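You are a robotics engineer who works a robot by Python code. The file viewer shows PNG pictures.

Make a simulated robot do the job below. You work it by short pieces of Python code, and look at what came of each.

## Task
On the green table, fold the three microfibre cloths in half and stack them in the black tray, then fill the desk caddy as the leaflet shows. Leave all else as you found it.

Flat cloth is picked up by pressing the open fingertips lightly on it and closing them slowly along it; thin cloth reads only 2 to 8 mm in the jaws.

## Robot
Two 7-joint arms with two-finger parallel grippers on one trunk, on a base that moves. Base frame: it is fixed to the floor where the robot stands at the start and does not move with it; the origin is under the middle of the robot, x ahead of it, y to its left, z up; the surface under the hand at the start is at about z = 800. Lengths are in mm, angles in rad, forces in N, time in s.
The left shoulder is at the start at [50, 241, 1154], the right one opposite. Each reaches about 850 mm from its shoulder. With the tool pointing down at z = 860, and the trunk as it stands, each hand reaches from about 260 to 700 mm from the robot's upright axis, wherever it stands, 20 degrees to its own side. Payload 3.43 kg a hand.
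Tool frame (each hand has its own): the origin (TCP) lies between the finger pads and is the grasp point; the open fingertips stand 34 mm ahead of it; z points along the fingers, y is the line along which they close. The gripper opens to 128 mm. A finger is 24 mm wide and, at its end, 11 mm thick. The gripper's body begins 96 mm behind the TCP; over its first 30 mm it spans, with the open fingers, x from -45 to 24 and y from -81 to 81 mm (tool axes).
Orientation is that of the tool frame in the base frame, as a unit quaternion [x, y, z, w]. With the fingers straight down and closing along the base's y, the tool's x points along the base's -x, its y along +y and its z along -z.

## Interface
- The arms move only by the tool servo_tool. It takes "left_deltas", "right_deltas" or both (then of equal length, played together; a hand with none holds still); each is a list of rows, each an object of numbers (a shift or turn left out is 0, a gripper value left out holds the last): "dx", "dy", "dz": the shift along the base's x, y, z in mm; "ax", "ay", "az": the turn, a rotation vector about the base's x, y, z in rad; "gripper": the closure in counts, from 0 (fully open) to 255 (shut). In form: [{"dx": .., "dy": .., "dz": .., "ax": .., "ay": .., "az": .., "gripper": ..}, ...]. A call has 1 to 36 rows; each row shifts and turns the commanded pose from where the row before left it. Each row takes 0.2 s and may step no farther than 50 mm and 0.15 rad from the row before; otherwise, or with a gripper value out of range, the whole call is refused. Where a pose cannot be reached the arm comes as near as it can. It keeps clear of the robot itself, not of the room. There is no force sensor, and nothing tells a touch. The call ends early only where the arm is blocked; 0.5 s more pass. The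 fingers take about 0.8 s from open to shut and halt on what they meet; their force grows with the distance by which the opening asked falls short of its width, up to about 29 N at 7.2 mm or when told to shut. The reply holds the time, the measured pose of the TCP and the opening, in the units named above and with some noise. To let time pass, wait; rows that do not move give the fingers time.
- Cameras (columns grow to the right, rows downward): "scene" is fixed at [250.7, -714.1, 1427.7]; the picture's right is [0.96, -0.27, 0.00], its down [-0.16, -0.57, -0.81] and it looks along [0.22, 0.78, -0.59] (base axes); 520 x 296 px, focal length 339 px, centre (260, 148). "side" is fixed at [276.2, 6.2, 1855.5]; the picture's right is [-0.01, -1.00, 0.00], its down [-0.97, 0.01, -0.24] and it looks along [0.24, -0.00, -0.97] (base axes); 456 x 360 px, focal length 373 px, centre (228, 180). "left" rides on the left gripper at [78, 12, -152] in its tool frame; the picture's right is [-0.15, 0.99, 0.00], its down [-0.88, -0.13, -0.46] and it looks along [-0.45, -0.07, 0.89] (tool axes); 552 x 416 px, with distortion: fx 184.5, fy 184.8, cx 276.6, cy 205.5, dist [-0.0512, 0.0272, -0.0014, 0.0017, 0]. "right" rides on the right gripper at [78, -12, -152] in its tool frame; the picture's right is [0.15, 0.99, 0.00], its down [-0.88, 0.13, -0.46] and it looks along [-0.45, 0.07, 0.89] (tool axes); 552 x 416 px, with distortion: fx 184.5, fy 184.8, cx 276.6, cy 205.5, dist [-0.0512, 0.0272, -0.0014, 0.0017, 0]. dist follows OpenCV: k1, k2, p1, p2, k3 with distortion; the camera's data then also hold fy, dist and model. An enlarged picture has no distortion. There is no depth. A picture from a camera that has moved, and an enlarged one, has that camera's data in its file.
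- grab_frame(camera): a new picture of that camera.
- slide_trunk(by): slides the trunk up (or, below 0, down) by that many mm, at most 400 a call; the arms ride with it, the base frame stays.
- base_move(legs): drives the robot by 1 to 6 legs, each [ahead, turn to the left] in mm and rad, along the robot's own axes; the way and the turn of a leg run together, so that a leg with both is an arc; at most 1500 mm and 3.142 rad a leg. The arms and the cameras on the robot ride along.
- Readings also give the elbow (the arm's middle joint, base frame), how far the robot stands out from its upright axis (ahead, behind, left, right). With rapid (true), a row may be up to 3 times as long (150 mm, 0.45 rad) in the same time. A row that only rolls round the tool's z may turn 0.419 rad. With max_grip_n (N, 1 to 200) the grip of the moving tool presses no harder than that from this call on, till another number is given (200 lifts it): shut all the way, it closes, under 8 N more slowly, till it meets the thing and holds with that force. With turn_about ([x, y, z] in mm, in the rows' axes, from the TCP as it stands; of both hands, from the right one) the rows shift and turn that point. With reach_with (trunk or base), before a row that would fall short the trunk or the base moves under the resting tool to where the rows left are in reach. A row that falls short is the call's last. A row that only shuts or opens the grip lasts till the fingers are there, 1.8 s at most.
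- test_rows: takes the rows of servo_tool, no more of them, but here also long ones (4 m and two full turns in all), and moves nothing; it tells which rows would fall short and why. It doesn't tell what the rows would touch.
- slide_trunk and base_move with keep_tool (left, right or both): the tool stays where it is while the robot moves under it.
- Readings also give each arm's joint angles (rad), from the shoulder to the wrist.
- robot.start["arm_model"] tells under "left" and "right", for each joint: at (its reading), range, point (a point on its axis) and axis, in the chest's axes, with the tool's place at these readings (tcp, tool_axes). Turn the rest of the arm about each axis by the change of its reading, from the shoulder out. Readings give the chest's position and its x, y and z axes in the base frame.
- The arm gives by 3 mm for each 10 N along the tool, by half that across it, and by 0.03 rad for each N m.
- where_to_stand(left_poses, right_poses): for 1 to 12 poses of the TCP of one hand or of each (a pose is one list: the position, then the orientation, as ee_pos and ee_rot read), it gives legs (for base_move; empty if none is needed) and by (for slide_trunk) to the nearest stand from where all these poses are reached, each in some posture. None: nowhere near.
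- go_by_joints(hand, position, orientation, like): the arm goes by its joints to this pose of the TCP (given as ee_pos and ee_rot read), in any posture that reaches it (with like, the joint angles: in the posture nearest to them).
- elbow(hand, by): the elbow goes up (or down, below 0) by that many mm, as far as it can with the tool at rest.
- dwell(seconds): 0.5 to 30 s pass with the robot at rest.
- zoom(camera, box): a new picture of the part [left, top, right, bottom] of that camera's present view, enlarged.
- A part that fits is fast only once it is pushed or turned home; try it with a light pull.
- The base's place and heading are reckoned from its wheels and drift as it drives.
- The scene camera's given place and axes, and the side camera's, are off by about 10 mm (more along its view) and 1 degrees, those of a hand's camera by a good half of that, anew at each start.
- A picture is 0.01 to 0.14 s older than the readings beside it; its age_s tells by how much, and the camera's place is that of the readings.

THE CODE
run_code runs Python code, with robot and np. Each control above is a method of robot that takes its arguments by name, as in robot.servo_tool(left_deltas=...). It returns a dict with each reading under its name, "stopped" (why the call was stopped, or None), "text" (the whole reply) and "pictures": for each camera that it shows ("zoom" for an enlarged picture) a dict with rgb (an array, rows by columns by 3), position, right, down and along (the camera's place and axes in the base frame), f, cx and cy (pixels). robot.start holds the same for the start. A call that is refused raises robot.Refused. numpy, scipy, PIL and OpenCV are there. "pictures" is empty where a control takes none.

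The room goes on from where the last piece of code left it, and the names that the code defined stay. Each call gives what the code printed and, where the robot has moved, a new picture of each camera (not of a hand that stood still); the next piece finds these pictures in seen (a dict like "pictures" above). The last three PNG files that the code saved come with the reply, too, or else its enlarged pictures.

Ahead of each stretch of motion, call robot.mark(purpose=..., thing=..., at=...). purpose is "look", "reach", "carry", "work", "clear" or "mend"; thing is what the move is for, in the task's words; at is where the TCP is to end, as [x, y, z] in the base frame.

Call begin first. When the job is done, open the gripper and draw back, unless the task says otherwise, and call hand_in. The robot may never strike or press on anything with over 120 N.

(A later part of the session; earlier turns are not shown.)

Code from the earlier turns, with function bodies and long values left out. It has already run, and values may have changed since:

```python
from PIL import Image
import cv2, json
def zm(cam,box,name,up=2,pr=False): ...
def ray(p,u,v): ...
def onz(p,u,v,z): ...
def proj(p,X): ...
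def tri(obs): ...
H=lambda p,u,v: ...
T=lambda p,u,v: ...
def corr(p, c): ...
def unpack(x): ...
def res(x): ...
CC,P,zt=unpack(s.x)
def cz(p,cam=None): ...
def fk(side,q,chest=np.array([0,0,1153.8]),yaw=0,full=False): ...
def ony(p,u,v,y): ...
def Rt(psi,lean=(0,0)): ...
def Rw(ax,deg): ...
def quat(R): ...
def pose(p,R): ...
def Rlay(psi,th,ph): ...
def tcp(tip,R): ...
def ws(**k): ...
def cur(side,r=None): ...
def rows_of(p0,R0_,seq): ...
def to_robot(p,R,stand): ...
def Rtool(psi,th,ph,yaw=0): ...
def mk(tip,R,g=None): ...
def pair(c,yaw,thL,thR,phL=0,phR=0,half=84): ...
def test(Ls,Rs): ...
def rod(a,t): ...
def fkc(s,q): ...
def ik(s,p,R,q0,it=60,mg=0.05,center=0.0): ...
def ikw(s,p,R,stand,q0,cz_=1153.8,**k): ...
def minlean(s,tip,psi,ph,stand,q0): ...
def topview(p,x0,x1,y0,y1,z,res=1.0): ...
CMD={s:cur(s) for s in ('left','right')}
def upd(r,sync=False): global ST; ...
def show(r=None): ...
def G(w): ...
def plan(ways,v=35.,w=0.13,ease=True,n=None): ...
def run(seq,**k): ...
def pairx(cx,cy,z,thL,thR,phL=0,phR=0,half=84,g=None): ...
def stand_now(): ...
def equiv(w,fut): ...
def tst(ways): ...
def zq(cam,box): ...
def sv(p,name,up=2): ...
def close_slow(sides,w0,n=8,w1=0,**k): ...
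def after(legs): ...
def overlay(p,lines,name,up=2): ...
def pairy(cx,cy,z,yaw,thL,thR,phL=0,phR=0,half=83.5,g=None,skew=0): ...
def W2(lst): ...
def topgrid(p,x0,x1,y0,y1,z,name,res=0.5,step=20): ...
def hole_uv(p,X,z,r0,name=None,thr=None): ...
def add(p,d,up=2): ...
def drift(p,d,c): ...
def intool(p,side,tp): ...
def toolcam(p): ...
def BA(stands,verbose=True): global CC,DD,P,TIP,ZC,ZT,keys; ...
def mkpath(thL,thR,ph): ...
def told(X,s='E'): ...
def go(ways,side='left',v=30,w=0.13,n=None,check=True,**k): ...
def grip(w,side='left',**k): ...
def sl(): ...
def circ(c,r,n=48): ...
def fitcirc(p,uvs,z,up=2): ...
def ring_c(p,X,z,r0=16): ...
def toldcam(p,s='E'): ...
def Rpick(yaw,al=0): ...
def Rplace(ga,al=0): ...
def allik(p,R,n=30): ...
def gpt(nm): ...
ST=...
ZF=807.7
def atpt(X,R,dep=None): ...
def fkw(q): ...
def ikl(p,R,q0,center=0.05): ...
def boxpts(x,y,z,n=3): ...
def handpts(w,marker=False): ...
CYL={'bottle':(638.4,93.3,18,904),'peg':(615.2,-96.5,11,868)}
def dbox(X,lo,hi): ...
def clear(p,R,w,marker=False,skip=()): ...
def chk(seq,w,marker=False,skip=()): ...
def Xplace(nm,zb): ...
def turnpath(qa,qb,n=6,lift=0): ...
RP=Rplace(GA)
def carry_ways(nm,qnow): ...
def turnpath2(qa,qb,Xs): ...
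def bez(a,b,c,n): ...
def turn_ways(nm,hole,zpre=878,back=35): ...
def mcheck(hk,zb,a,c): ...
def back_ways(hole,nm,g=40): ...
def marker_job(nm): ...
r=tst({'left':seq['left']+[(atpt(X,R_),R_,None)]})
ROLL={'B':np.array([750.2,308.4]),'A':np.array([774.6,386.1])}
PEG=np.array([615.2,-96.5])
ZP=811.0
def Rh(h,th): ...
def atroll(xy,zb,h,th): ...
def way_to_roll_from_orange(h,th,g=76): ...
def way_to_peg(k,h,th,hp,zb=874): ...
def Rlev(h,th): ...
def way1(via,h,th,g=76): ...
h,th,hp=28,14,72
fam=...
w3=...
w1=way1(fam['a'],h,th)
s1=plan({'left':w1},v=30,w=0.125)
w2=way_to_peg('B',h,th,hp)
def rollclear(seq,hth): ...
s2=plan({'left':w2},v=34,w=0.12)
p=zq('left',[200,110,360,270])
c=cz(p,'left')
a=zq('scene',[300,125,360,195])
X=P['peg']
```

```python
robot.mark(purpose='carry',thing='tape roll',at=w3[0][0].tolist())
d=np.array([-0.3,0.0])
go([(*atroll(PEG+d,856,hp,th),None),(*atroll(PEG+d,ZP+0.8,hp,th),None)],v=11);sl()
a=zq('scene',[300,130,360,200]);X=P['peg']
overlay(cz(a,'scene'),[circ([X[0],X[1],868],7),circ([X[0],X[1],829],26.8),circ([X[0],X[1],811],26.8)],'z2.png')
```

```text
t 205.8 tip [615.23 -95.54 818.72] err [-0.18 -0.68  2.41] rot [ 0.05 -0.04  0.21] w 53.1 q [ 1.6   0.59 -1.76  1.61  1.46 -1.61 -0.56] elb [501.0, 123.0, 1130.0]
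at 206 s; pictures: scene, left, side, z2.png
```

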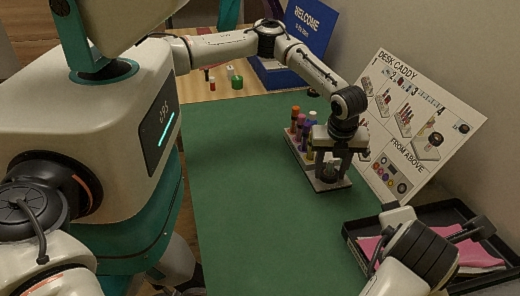

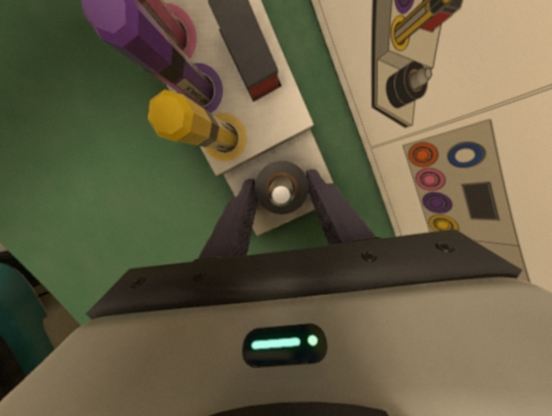

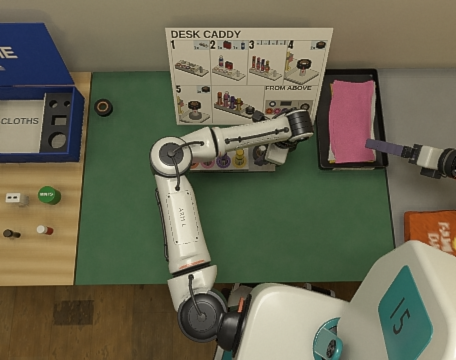

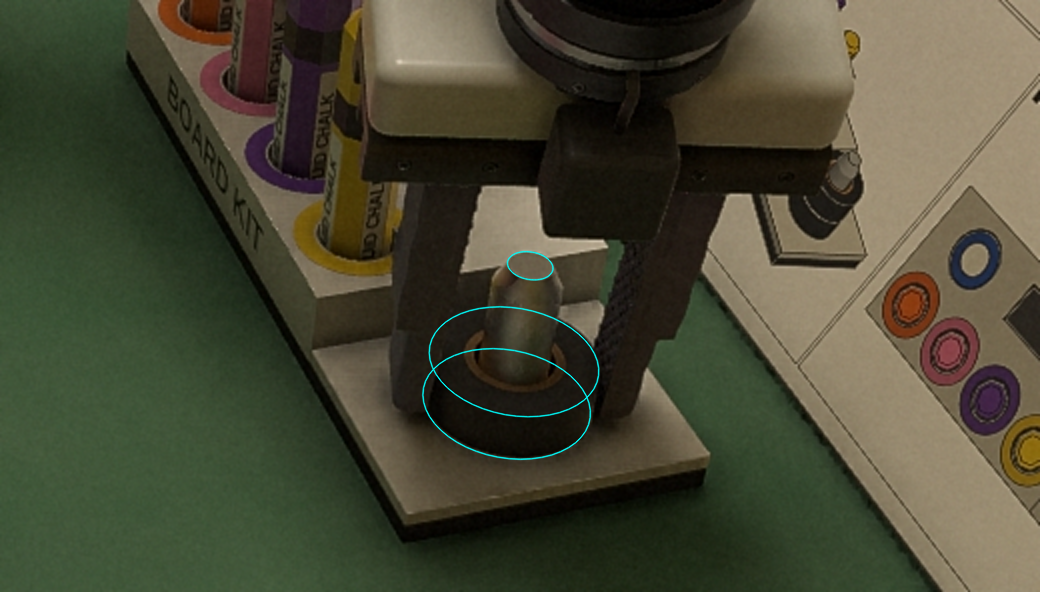

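```python
del CYL['A'];CYL['B']=(*PEG,27,830.5)
def way_to_A(h2,th2,g=76):
    pA,RA=atroll(ROLL['A'],800.2,h2,th2);x,y=ROLL['A']
    f=lambda t:(hp+t*(h2-hp),th+t*(th2-th))
    return [(*atroll(PEG,860,hp,th),None),(*atroll([614,-92],912,hp,th),None),(*atroll([608,-20],948,*f(0.15)),None),(*atroll([630,150],945,*f(0.55)),G(g)),(*atroll([x-65,y-70],880,*f(0.88)),G(g)),(pA-32*RA[:,2],RA,G(g)),(pA,RA,None)]
for h2,th2 in ((32,18),(32,21),(32,24),(36,21)):
    wa=way_to_A(h2,th2);sa=plan({'left':wa},v=36,w=0.12)['left']
    w2=way_to_peg('A',h2,th2,hp,876);w3=[(*atroll(PEG,831,hp,th2),None)]
    print(h2,th2,len(sa),chk(sa[:8],68),chk(sa[8:],76));tst({'left':sa+w2+w3})
    keep=CMD['left'];CMD['left']=wa[-1][:2];s2=plan({'left':w2},v=34,w=0.12)['left'];CMD['left']=keep
    print(len(s2),chk(s2,54),chk(w3,68))
```

```text
32 18 21 {'bottle': 59, 'peg': 22, 'm yellow': 20, 'm purple': 27, 'm pink': 26, 'm orange': 34, 'B': 6, 'block': 12, 'table': 27} {'bottle': 43, 'm pink': 37, 'm orange': 26, 'box': 11, 'lid': 27, 'table': 1}
every row is in reach
21 {'bottle': 45, 'peg': 20, 'm yellow': 18, 'm purple': 27, 'm pink': 27, 'm orange': 27, 'B': 47, 'block': 53, 'box': 22, 'lid': 29, 'table': 15} {'peg': 23, 'm yellow': 28, 'B': 8, 'block': 14, 'table': 32}
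32 21 21 {'bottle': 59, 'peg': 22, 'm yellow': 20, 'm purple': 27, 'm pink': 26, 'm orange': 34, 'B': 6, 'block': 12, 'table': 27} {'bottle': 43, 'm pink': 37, 'm orange': 26, 'box': 12, 'lid': 34, 'table': 1}
every row is in reach
21 {'bottle': 45, 'peg': 19, 'm yellow': 19, 'm purple': 27, 'm pink': 27, 'm orange': 27, 'B': 47, 'block': 54, 'box': 23, 'lid': 36, 'table': 15} {'peg': 23, 'm yellow': 28, 'B': 8, 'block': 14, 'table': 32}
32 24 21 {'peg': 22, 'm yellow': 21, 'm purple': 27, 'm pink': 26, 'm orange': 35, 'B': 6, 'block': 12, 'table': 27} {'bottle': 43, 'm pink': 37, 'm orange': 26, 'box': 13, 'lid': 42, 'table': 1}
every row is in reach
21 {'bottle': 45, 'peg': 19, 'm yellow': 20, 'm purple': 27, 'm pink': 27, 'm orange': 27, 'B': 47, 'block': 54, 'box': 24, 'lid': 44, 'table': 15} {'peg': 23, 'm yellow': 28, 'B': 8, 'block': 15, 'table': 32}
36 21 21 {'bottle': 59, 'peg': 22, 'm yellow': 21, 'm purple': 27, 'm pink': 26, 'm orange': 35, 'B': 6, 'block': 12, 'table': 27} {'bottle': 43, 'm pink': 36, 'm orange': 26, 'box': 14, 'lid': 33, 'table': 1}
every row is in reach
21 {'bottle': 45, 'peg': 19, 'm yellow': 19, 'm purple': 27, 'm pink': 27, 'm orange': 27, 'B': 47, 'block': 54, 'box': 24, 'lid': 35, 'table': 15} {'peg': 23, 'm yellow': 28, 'B': 8, 'block': 14, 'table': 32}
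at 206 s; pictures: scene, side
```

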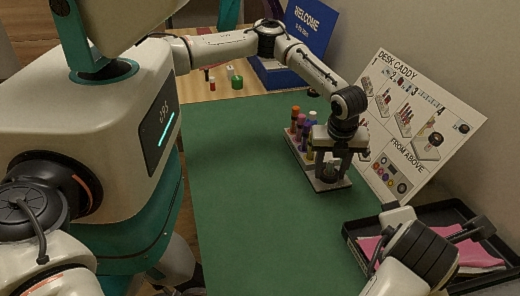

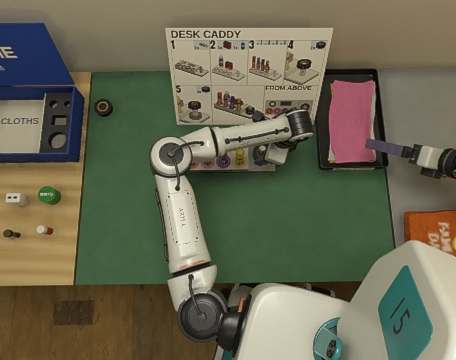

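```python
c=cz(zq('side',[40,50,150,170]),'side')
topgrid(c,600,880,340,520,800.2,'z1.png',res=0.4,step=20)
topgrid(c,600,880,340,520,897,'z2.png',res=0.4,step=20)
print(told(np.array([775,450,800.])),told(np.array([775,450,897.])))
```

```text
[778.53 445.89 800.  ] [778.53 445.89 897.  ]
at 206 s; pictures: z1.png, z2.png
```

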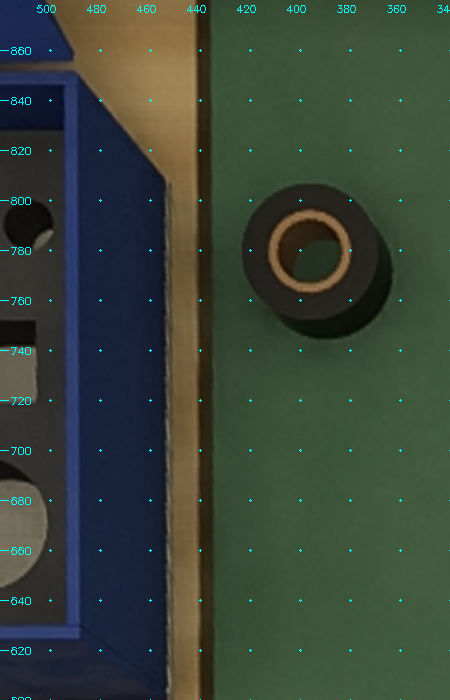

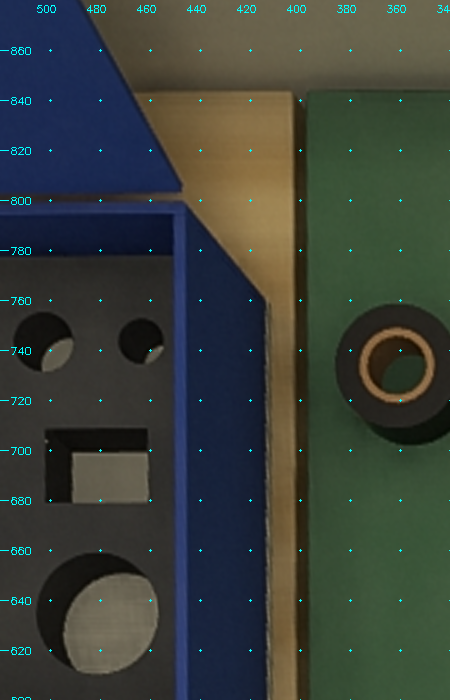

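```python
h2,th2=36,22
wa=way_to_A(h2,th2,72);sa=plan({'left':wa},v=36,w=0.12)
w2=way_to_peg('A',h2,th2,hp,877);w3=[(*atroll(PEG,832,hp,th2),None)]
print(chk(sa['left'][:8],68),chk(sa['left'][8:],72));r=tst({'left':sa['left']+w2+w3});assert r['every row is in reach']
robot.mark(purpose='clear',thing='tape roll',at=wa[1][0].tolist())
grip(68)
robot.mark(purpose='reach',thing='second tape roll',at=wa[-1][0].tolist())
run(sa);sl()
p=zq('left',[180,90,380,280]); c=cz(p,'left')
topgrid(c,720,830,330,460,818.2,'z1.png',res=0.25,step=10)
print(ring_c(c,ROLL['A'],818.2))
tst({'left':plan({'left':w2},v=34,w=0.12)['left']+w3})
```

```text
{'bottle': 59, 'peg': 22, 'm yellow': 21, 'm purple': 27, 'm pink': 26, 'm orange': 35, 'B': 6, 'block': 12, 'table': 27} {'bottle': 43, 'm pink': 35, 'm orange': 26, 'box': 16, 'lid': 36, 'table': 1}
every row is in reach
Traceback (most recent call last):
  File "code110", line 4, in <module>
    print(chk(sa['left'][:8],68),chk(sa['left'][8:],72));r=tst({'left':sa['left']+w2+w3});assert r['every row is in reach']
                                                                                                 ~^^^^^^^^^^^^^^^^^^^^^^^^^
AssertionError
at 206 s; pictures: scene, side
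```

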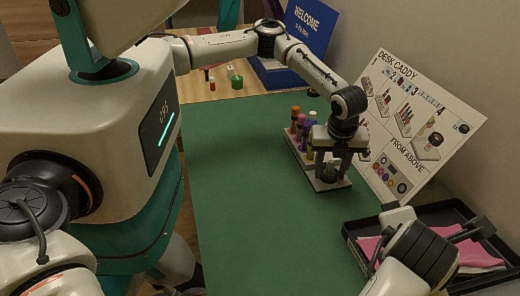

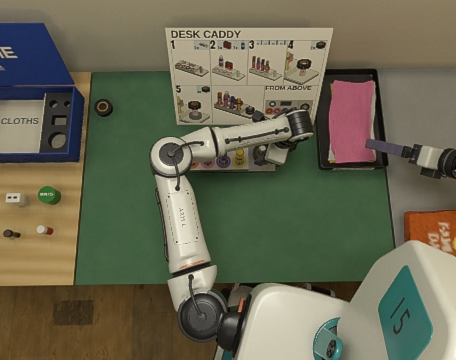

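```python
assert 'every row' in r['text']
robot.mark(purpose='clear',thing='tape roll',at=wa[1][0].tolist())
grip(68)
robot.mark(purpose='reach',thing='second tape roll',at=wa[-1][0].tolist())
run(sa);sl()
p=zq('left',[180,90,380,280]); c=cz(p,'left')
topgrid(c,720,830,330,460,818.2,'z1.png',res=0.25,step=10)
print(ring_c(c,ROLL['A'],818.2))
tst({'left':plan({'left':w2},v=34,w=0.12)['left']+w3})
```

```text
t 211.2 tip [776.41 388.16 806.64] err [-0.04  0.67  0.38] rot [-0.06  0.16  0.07] w 72.0 q [ 1.54  1.21 -1.81  0.85  1.51 -1.04 -2.51] elb [404.0, 287.0, 1116.0]
(array([775.78, 386.92]), (31.6, 31.9))
every row is in reach
at 211 s; pictures: scene, left, side, z1.png
```

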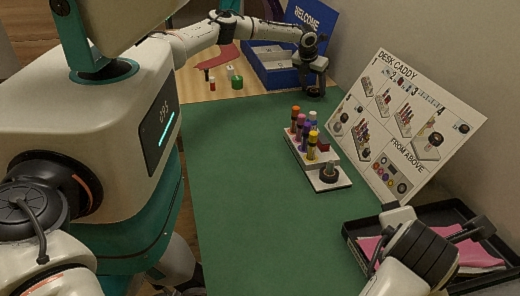

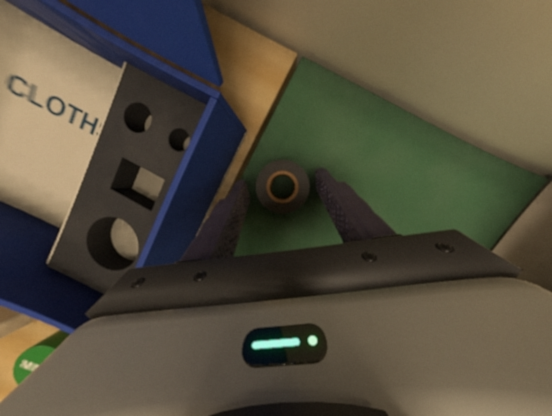

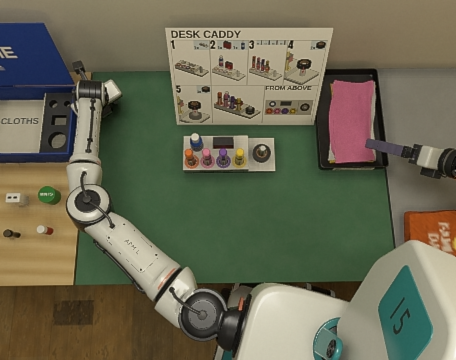

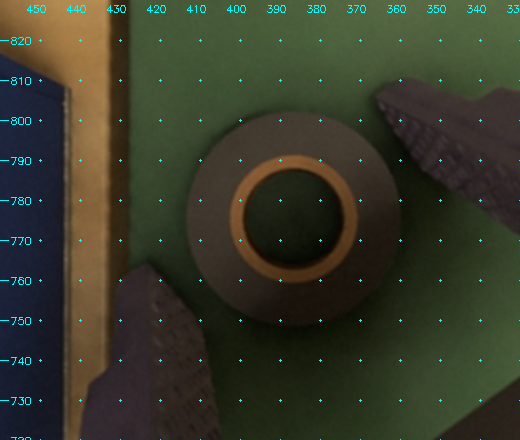

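```python
grip(0,max_grip_n=20);sl()
assert 48<ST['left_width']<56
robot.mark(purpose='carry',thing='second tape roll',at=w3[0][0].tolist())
s2=plan({'left':w2},v=34,w=0.12);run(s2);sl()
p=zq('left',[200,110,360,270]); c=cz(p,'left')
print(ring_c(c,PEG,894.0))
topgrid(c,570,660,-140,-50,868,'z1.png',res=0.15,step=10)
a=zq('scene',[300,125,360,195]);X=P['peg']
overlay(cz(a,'scene'),[circ([X[0],X[1],868],7),circ([X[0],X[1],893],26.8),circ([X[0],X[1],875],26.8),circ([X[0],X[1],893],15.9)],'z2.png')
```

```text
t 212.3 tip [776.34 387.09 806.53] err [-0.14 -0.33  0.28] rot [-0.15  0.13 -0.06] w 51.9 q [ 1.54  1.21 -1.81  0.85  1.51 -1.04 -2.5 ] elb [403.0, 287.0, 1116.0]
t 217.0 tip [615.55 -93.8  883.6 ] err [-0.31  0.33  0.48] rot [ 0.16  0.17 -0.04] w 51.9 q [ 1.8   0.49 -1.86  1.58  1.58 -1.73 -0.53] elb [501.0, 94.0, 1183.0]
(array([615.15, -94.39]), (31.4, 31.6))
at 217 s; pictures: scene, left, side, z1.png, z2.png
```

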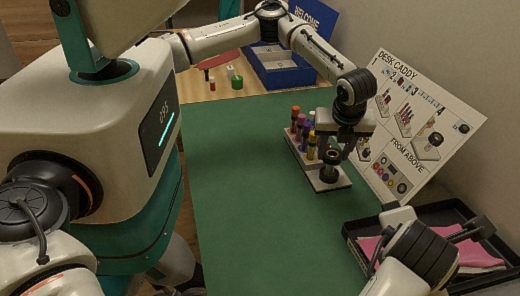

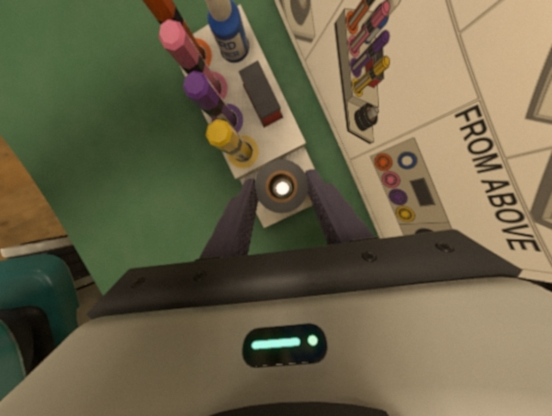

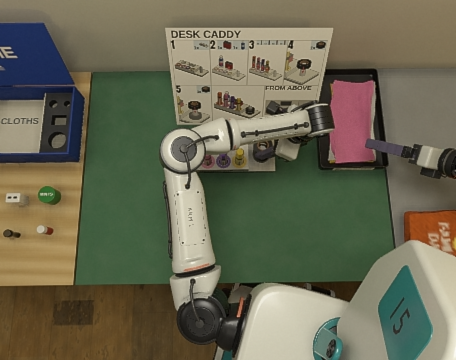

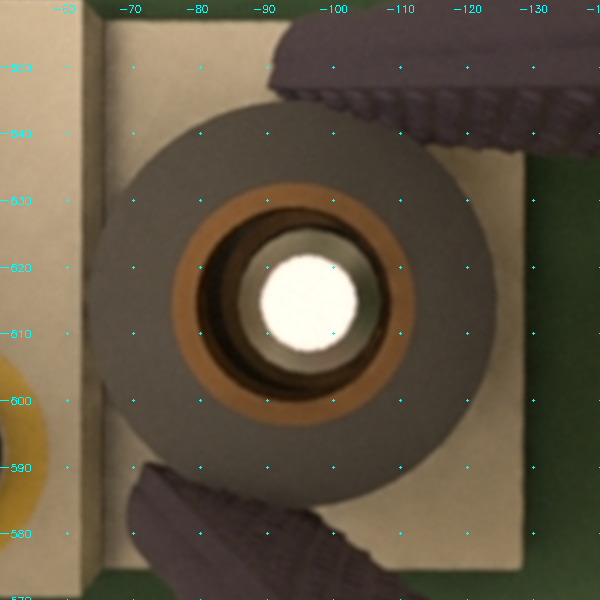

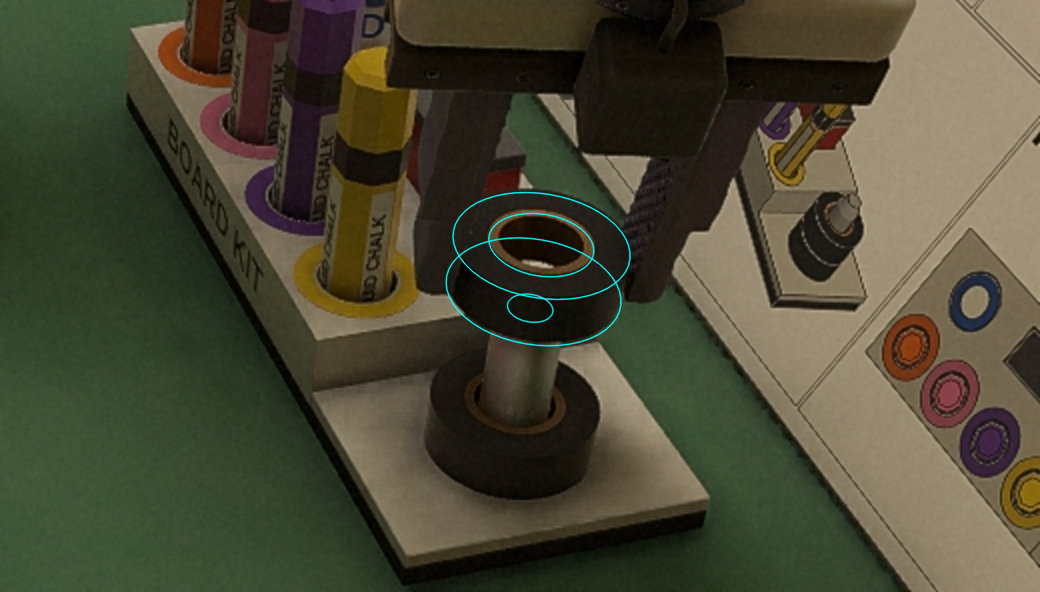

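```python
d=np.array([-0.4,-1.8])
robot.mark(purpose='carry',thing='second tape roll',at=atroll(PEG+d,831.5,hp,th2)[0].tolist())
go([(*atroll(PEG+d,866,hp,th2),None),(*atroll(PEG+d,831.3,hp,th2),None)],v=10);sl()
a=zq('scene',[300,130,360,200]);X=P['peg']
overlay(cz(a,'scene'),[circ([X[0],X[1],868],7),circ([X[0],X[1],848],26.8),circ([X[0],X[1],812],26.8)],'z2.png')
```

```text
t 218.6 tip [615.25 -96.1  838.6 ] err [-0.21 -0.17  1.18] rot [ 0.16  0.17 -0.04] w 51.9 q [ 1.73  0.47 -1.91  1.57  1.53 -1.64 -0.51] elb [505.0, 87.0, 1164.0]
at 219 s; pictures: scene, left, side, z2.png
```

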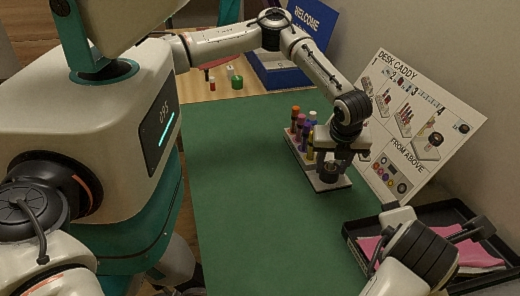

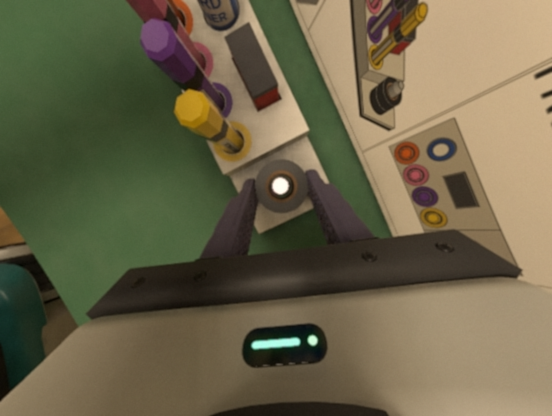

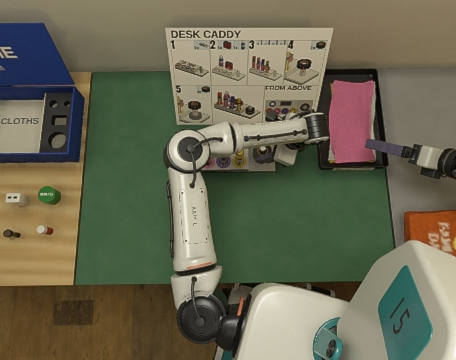

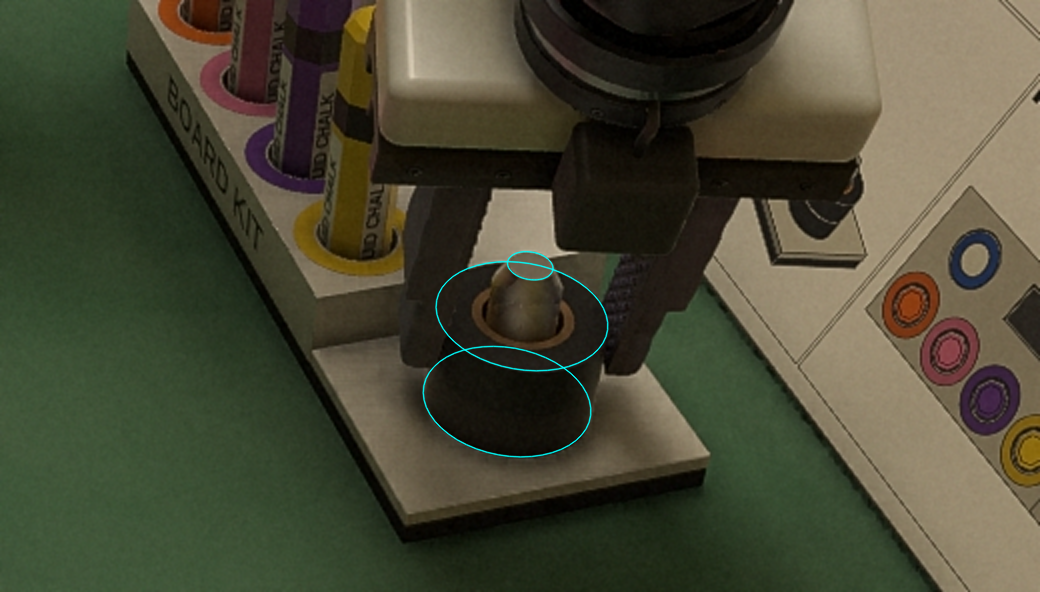

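```python
CYL['B']=(*PEG,27,849)
wb=[(*atroll(PEG+d,868,hp,th2),None),(*atroll([606,-98],915,hp,th2),None),mk([545,-70,955],Rh(58,18),G(128)),mk([455,40,975],Rh(35,12),G(128))]
sb=plan({'left':wb},v=34,w=0.12);print(chk(sb['left'][:4],68),chk(sb['left'][4:],128),[g for _,_,g in sb['left']])
r=tst({'left':sb['left']});assert 'every row' in r['text']
robot.mark(purpose='clear',thing='second tape roll',at=wb[-1][0].tolist())
grip(68);run(sb);sl()
a=zq('scene',[265,90,375,200]);b=zq('side',[160,20,340,180]);c=zq('side',[300,55,400,180])
```

```text
{'peg': 22, 'm yellow': 30, 'B': 6, 'block': 24, 'table': 45} {'m yellow': 58} [None, None, None, 0.0, 0.0, 0.0, 0.0, 0.0, 0.0, 0.0, 0.0, 0.0]
every row is in reach
t 222.3 tip [454.77  40.11 975.37] err [-0.41  0.15  0.34] rot [-0.07 -0.31 -0.01] w 127.9 q [ 2.09  1.26 -1.59  2.46  1.85 -1.85 -1.04] elb [378.0, 301.0, 1180.0]
at 222 s; pictures: scene, left, side, 439_zoom.png, 440_zoom.png, 441_zoom.png
```

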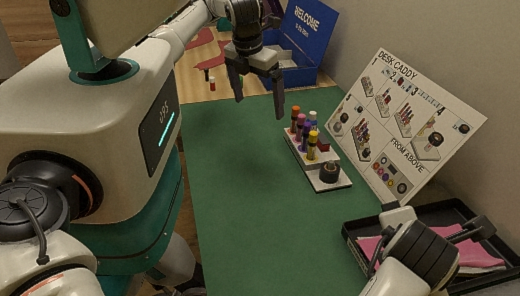

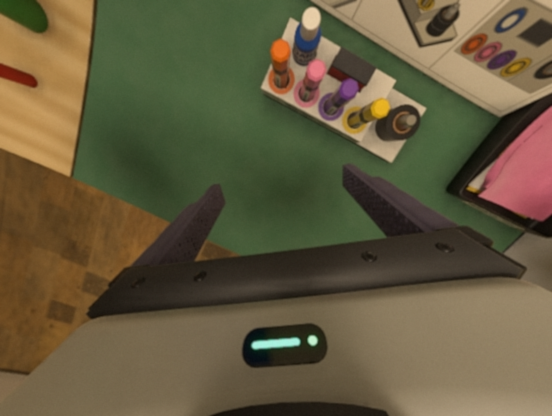

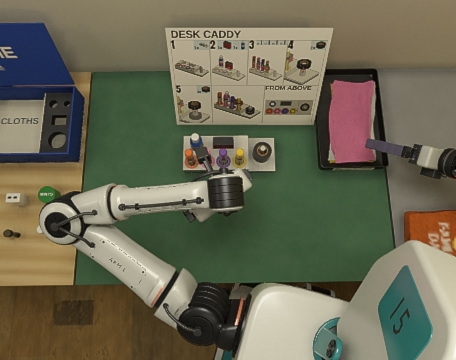

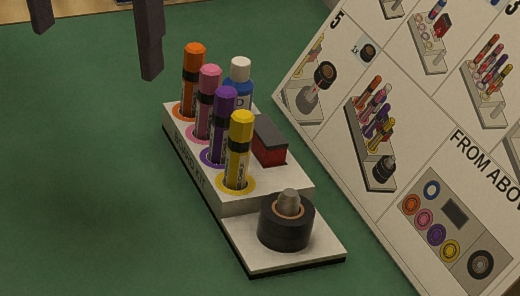

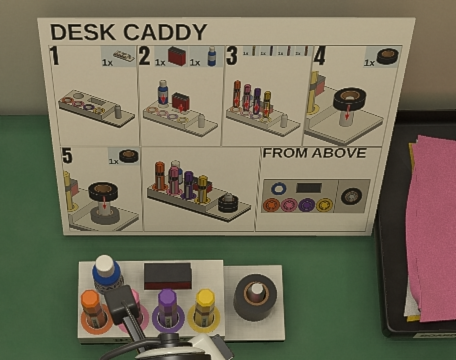

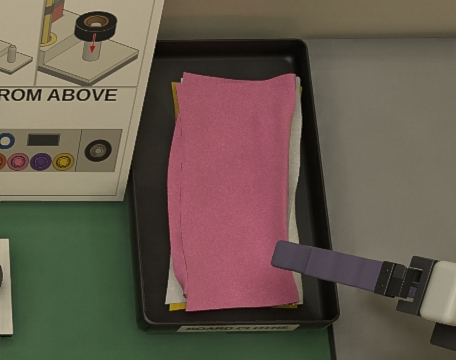

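```python
pR,RR=cur('right');print(pR,RR.round(2),ST['right_width'])
Xh=pR+handpts(128)@RR.T;print('lowest right-hand point',Xh[Xh[:,2].argmin()].round())
s0=robot.start['pictures'];n1=robot.grab_frame(camera='side')['pictures']['side']['rgb'];n2=robot.grab_frame(camera='scene')['pictures']['scene']['rgb']
Image.fromarray(cv2.resize(np.hstack([s0['side']['rgb'],n1]),None,fx=1.8,fy=1.8,interpolation=cv2.INTER_CUBIC)).save('z1.png')
Image.fromarray(cv2.resize(np.vstack([s0['scene']['rgb'],n2]),None,fx=1.8,fy=1.8,interpolation=cv2.INTER_CUBIC)).save('z2.png')
q=zq('scene',[330,180,520,290]);Image.fromarray(cv2.resize(q['rgb'],None,fx=2,fy=2,interpolation=cv2.INTER_CUBIC)).save('z3.png')
```

```text
[ 583.6 -440.5  935.8] [[ 0.88  0.    0.47]
 [-0.23 -0.87  0.44]
 [ 0.41 -0.5  -0.76]] 127.6
lowest right-hand point [ 589. -488.  867.]
at 222 s; pictures: z1.png, z2.png, z3.png
```

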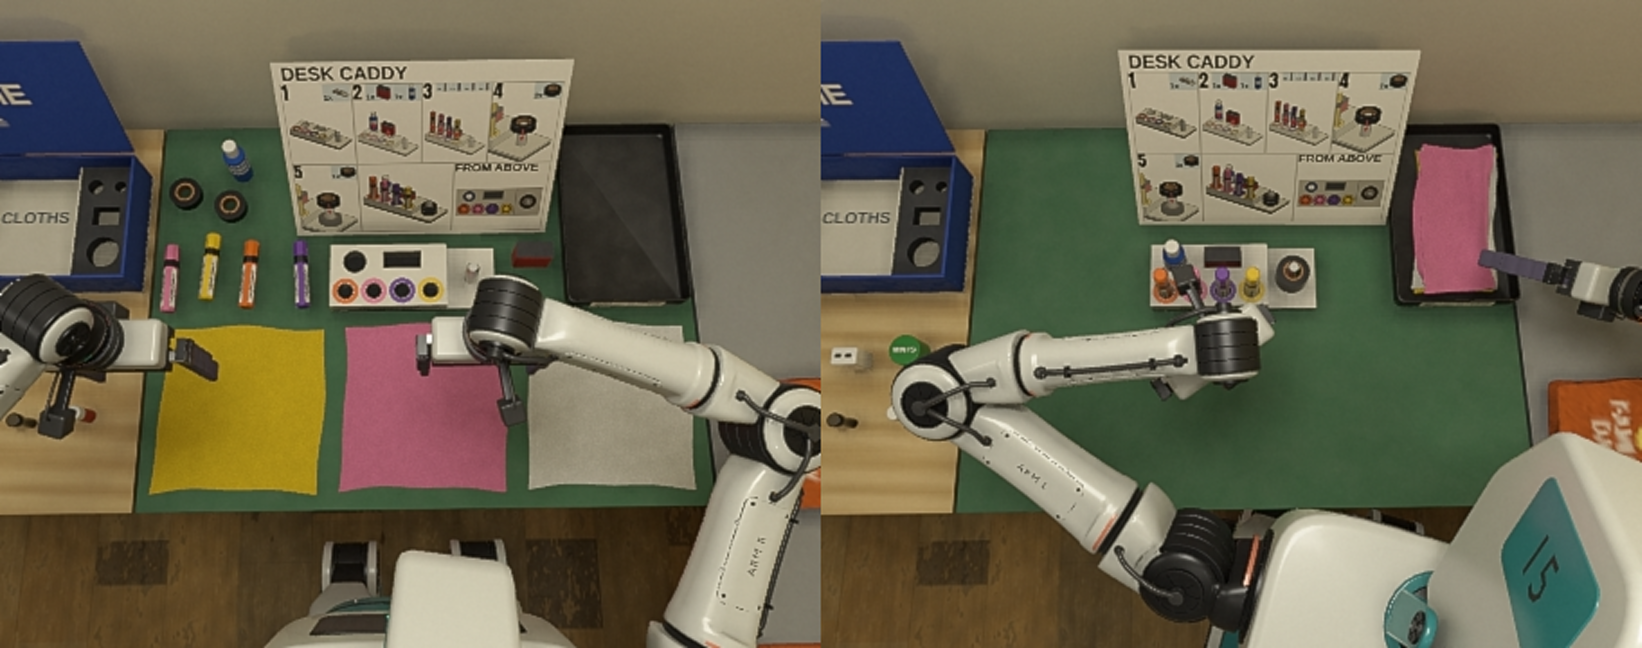

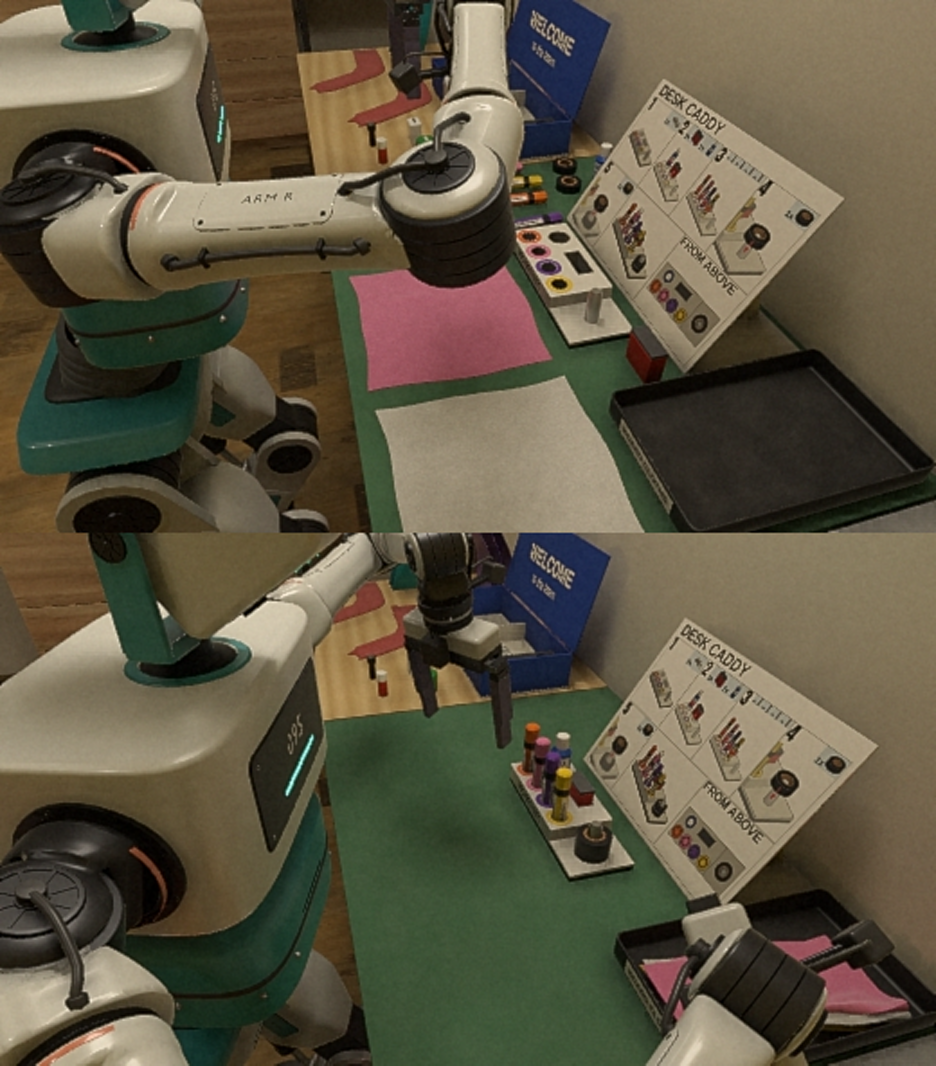

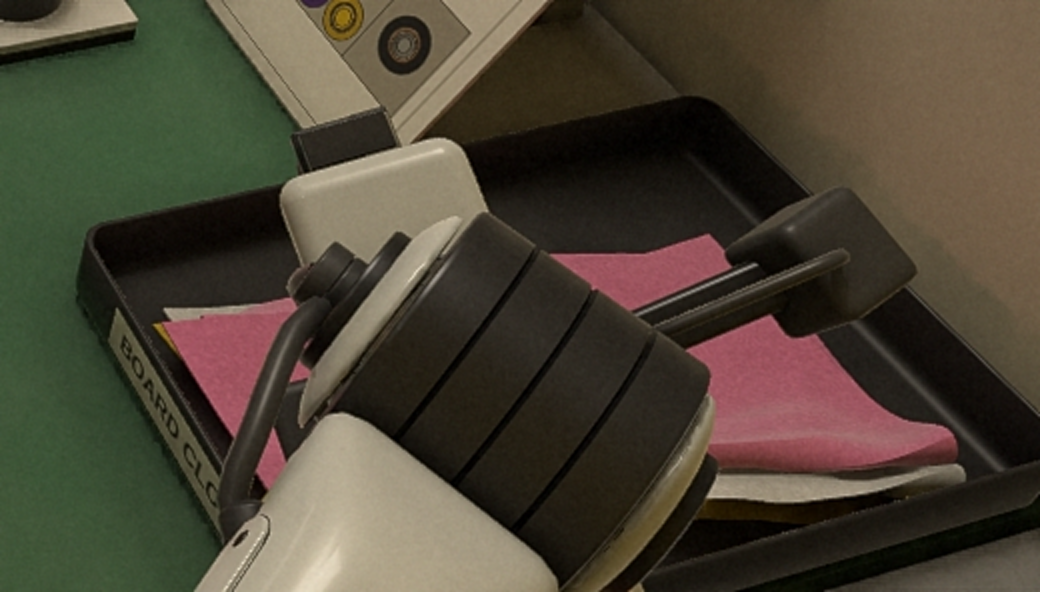

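```python
CMD['right']=cur('right');pR,RR=CMD['right']
wr=[(pR+[-95,-10,75],RR,None)]
r=tst({'right':wr});assert 'every row' in r['text']
robot.mark(purpose='clear',thing='black tray with the cloths',at=wr[0][0].tolist())
r=run(plan({'right':wr},v=34));print(cur('right')[0],ST['right_width'],ST['left_width'],r['stopped'])
a=zq('scene',[330,180,520,290]);c=zq('side',[300,55,400,180])
```

```text
every row is in reach
[ 488.2 -450.2 1011.2] 127.6 127.9 None
at 224 s; pictures: scene, right, side, 448_zoom.png, 449_zoom.png
```

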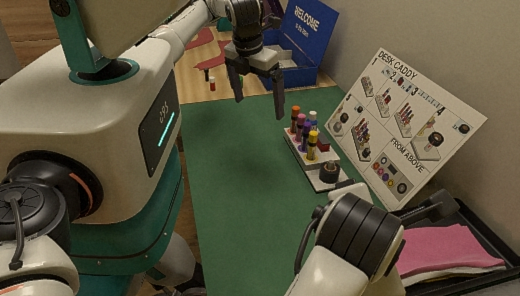

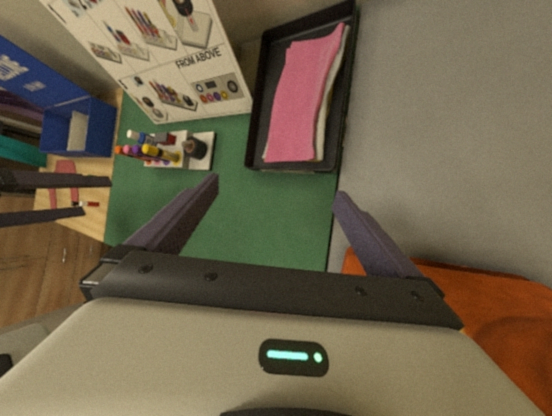

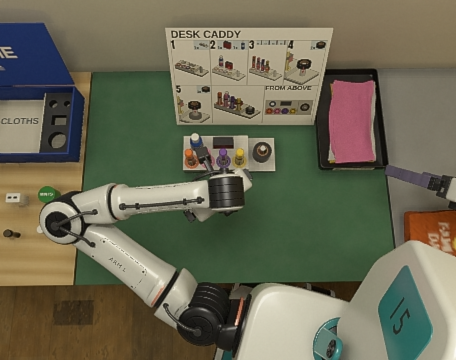

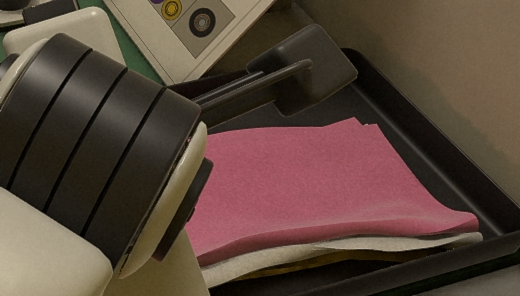

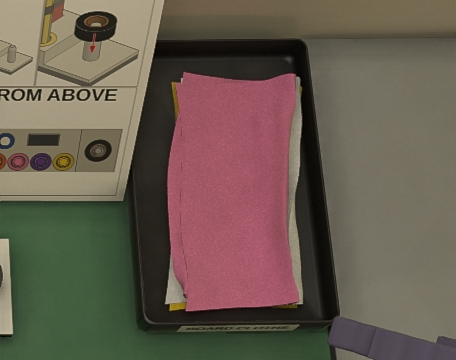

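Request:
hand_in()

```text
Handed in.
```

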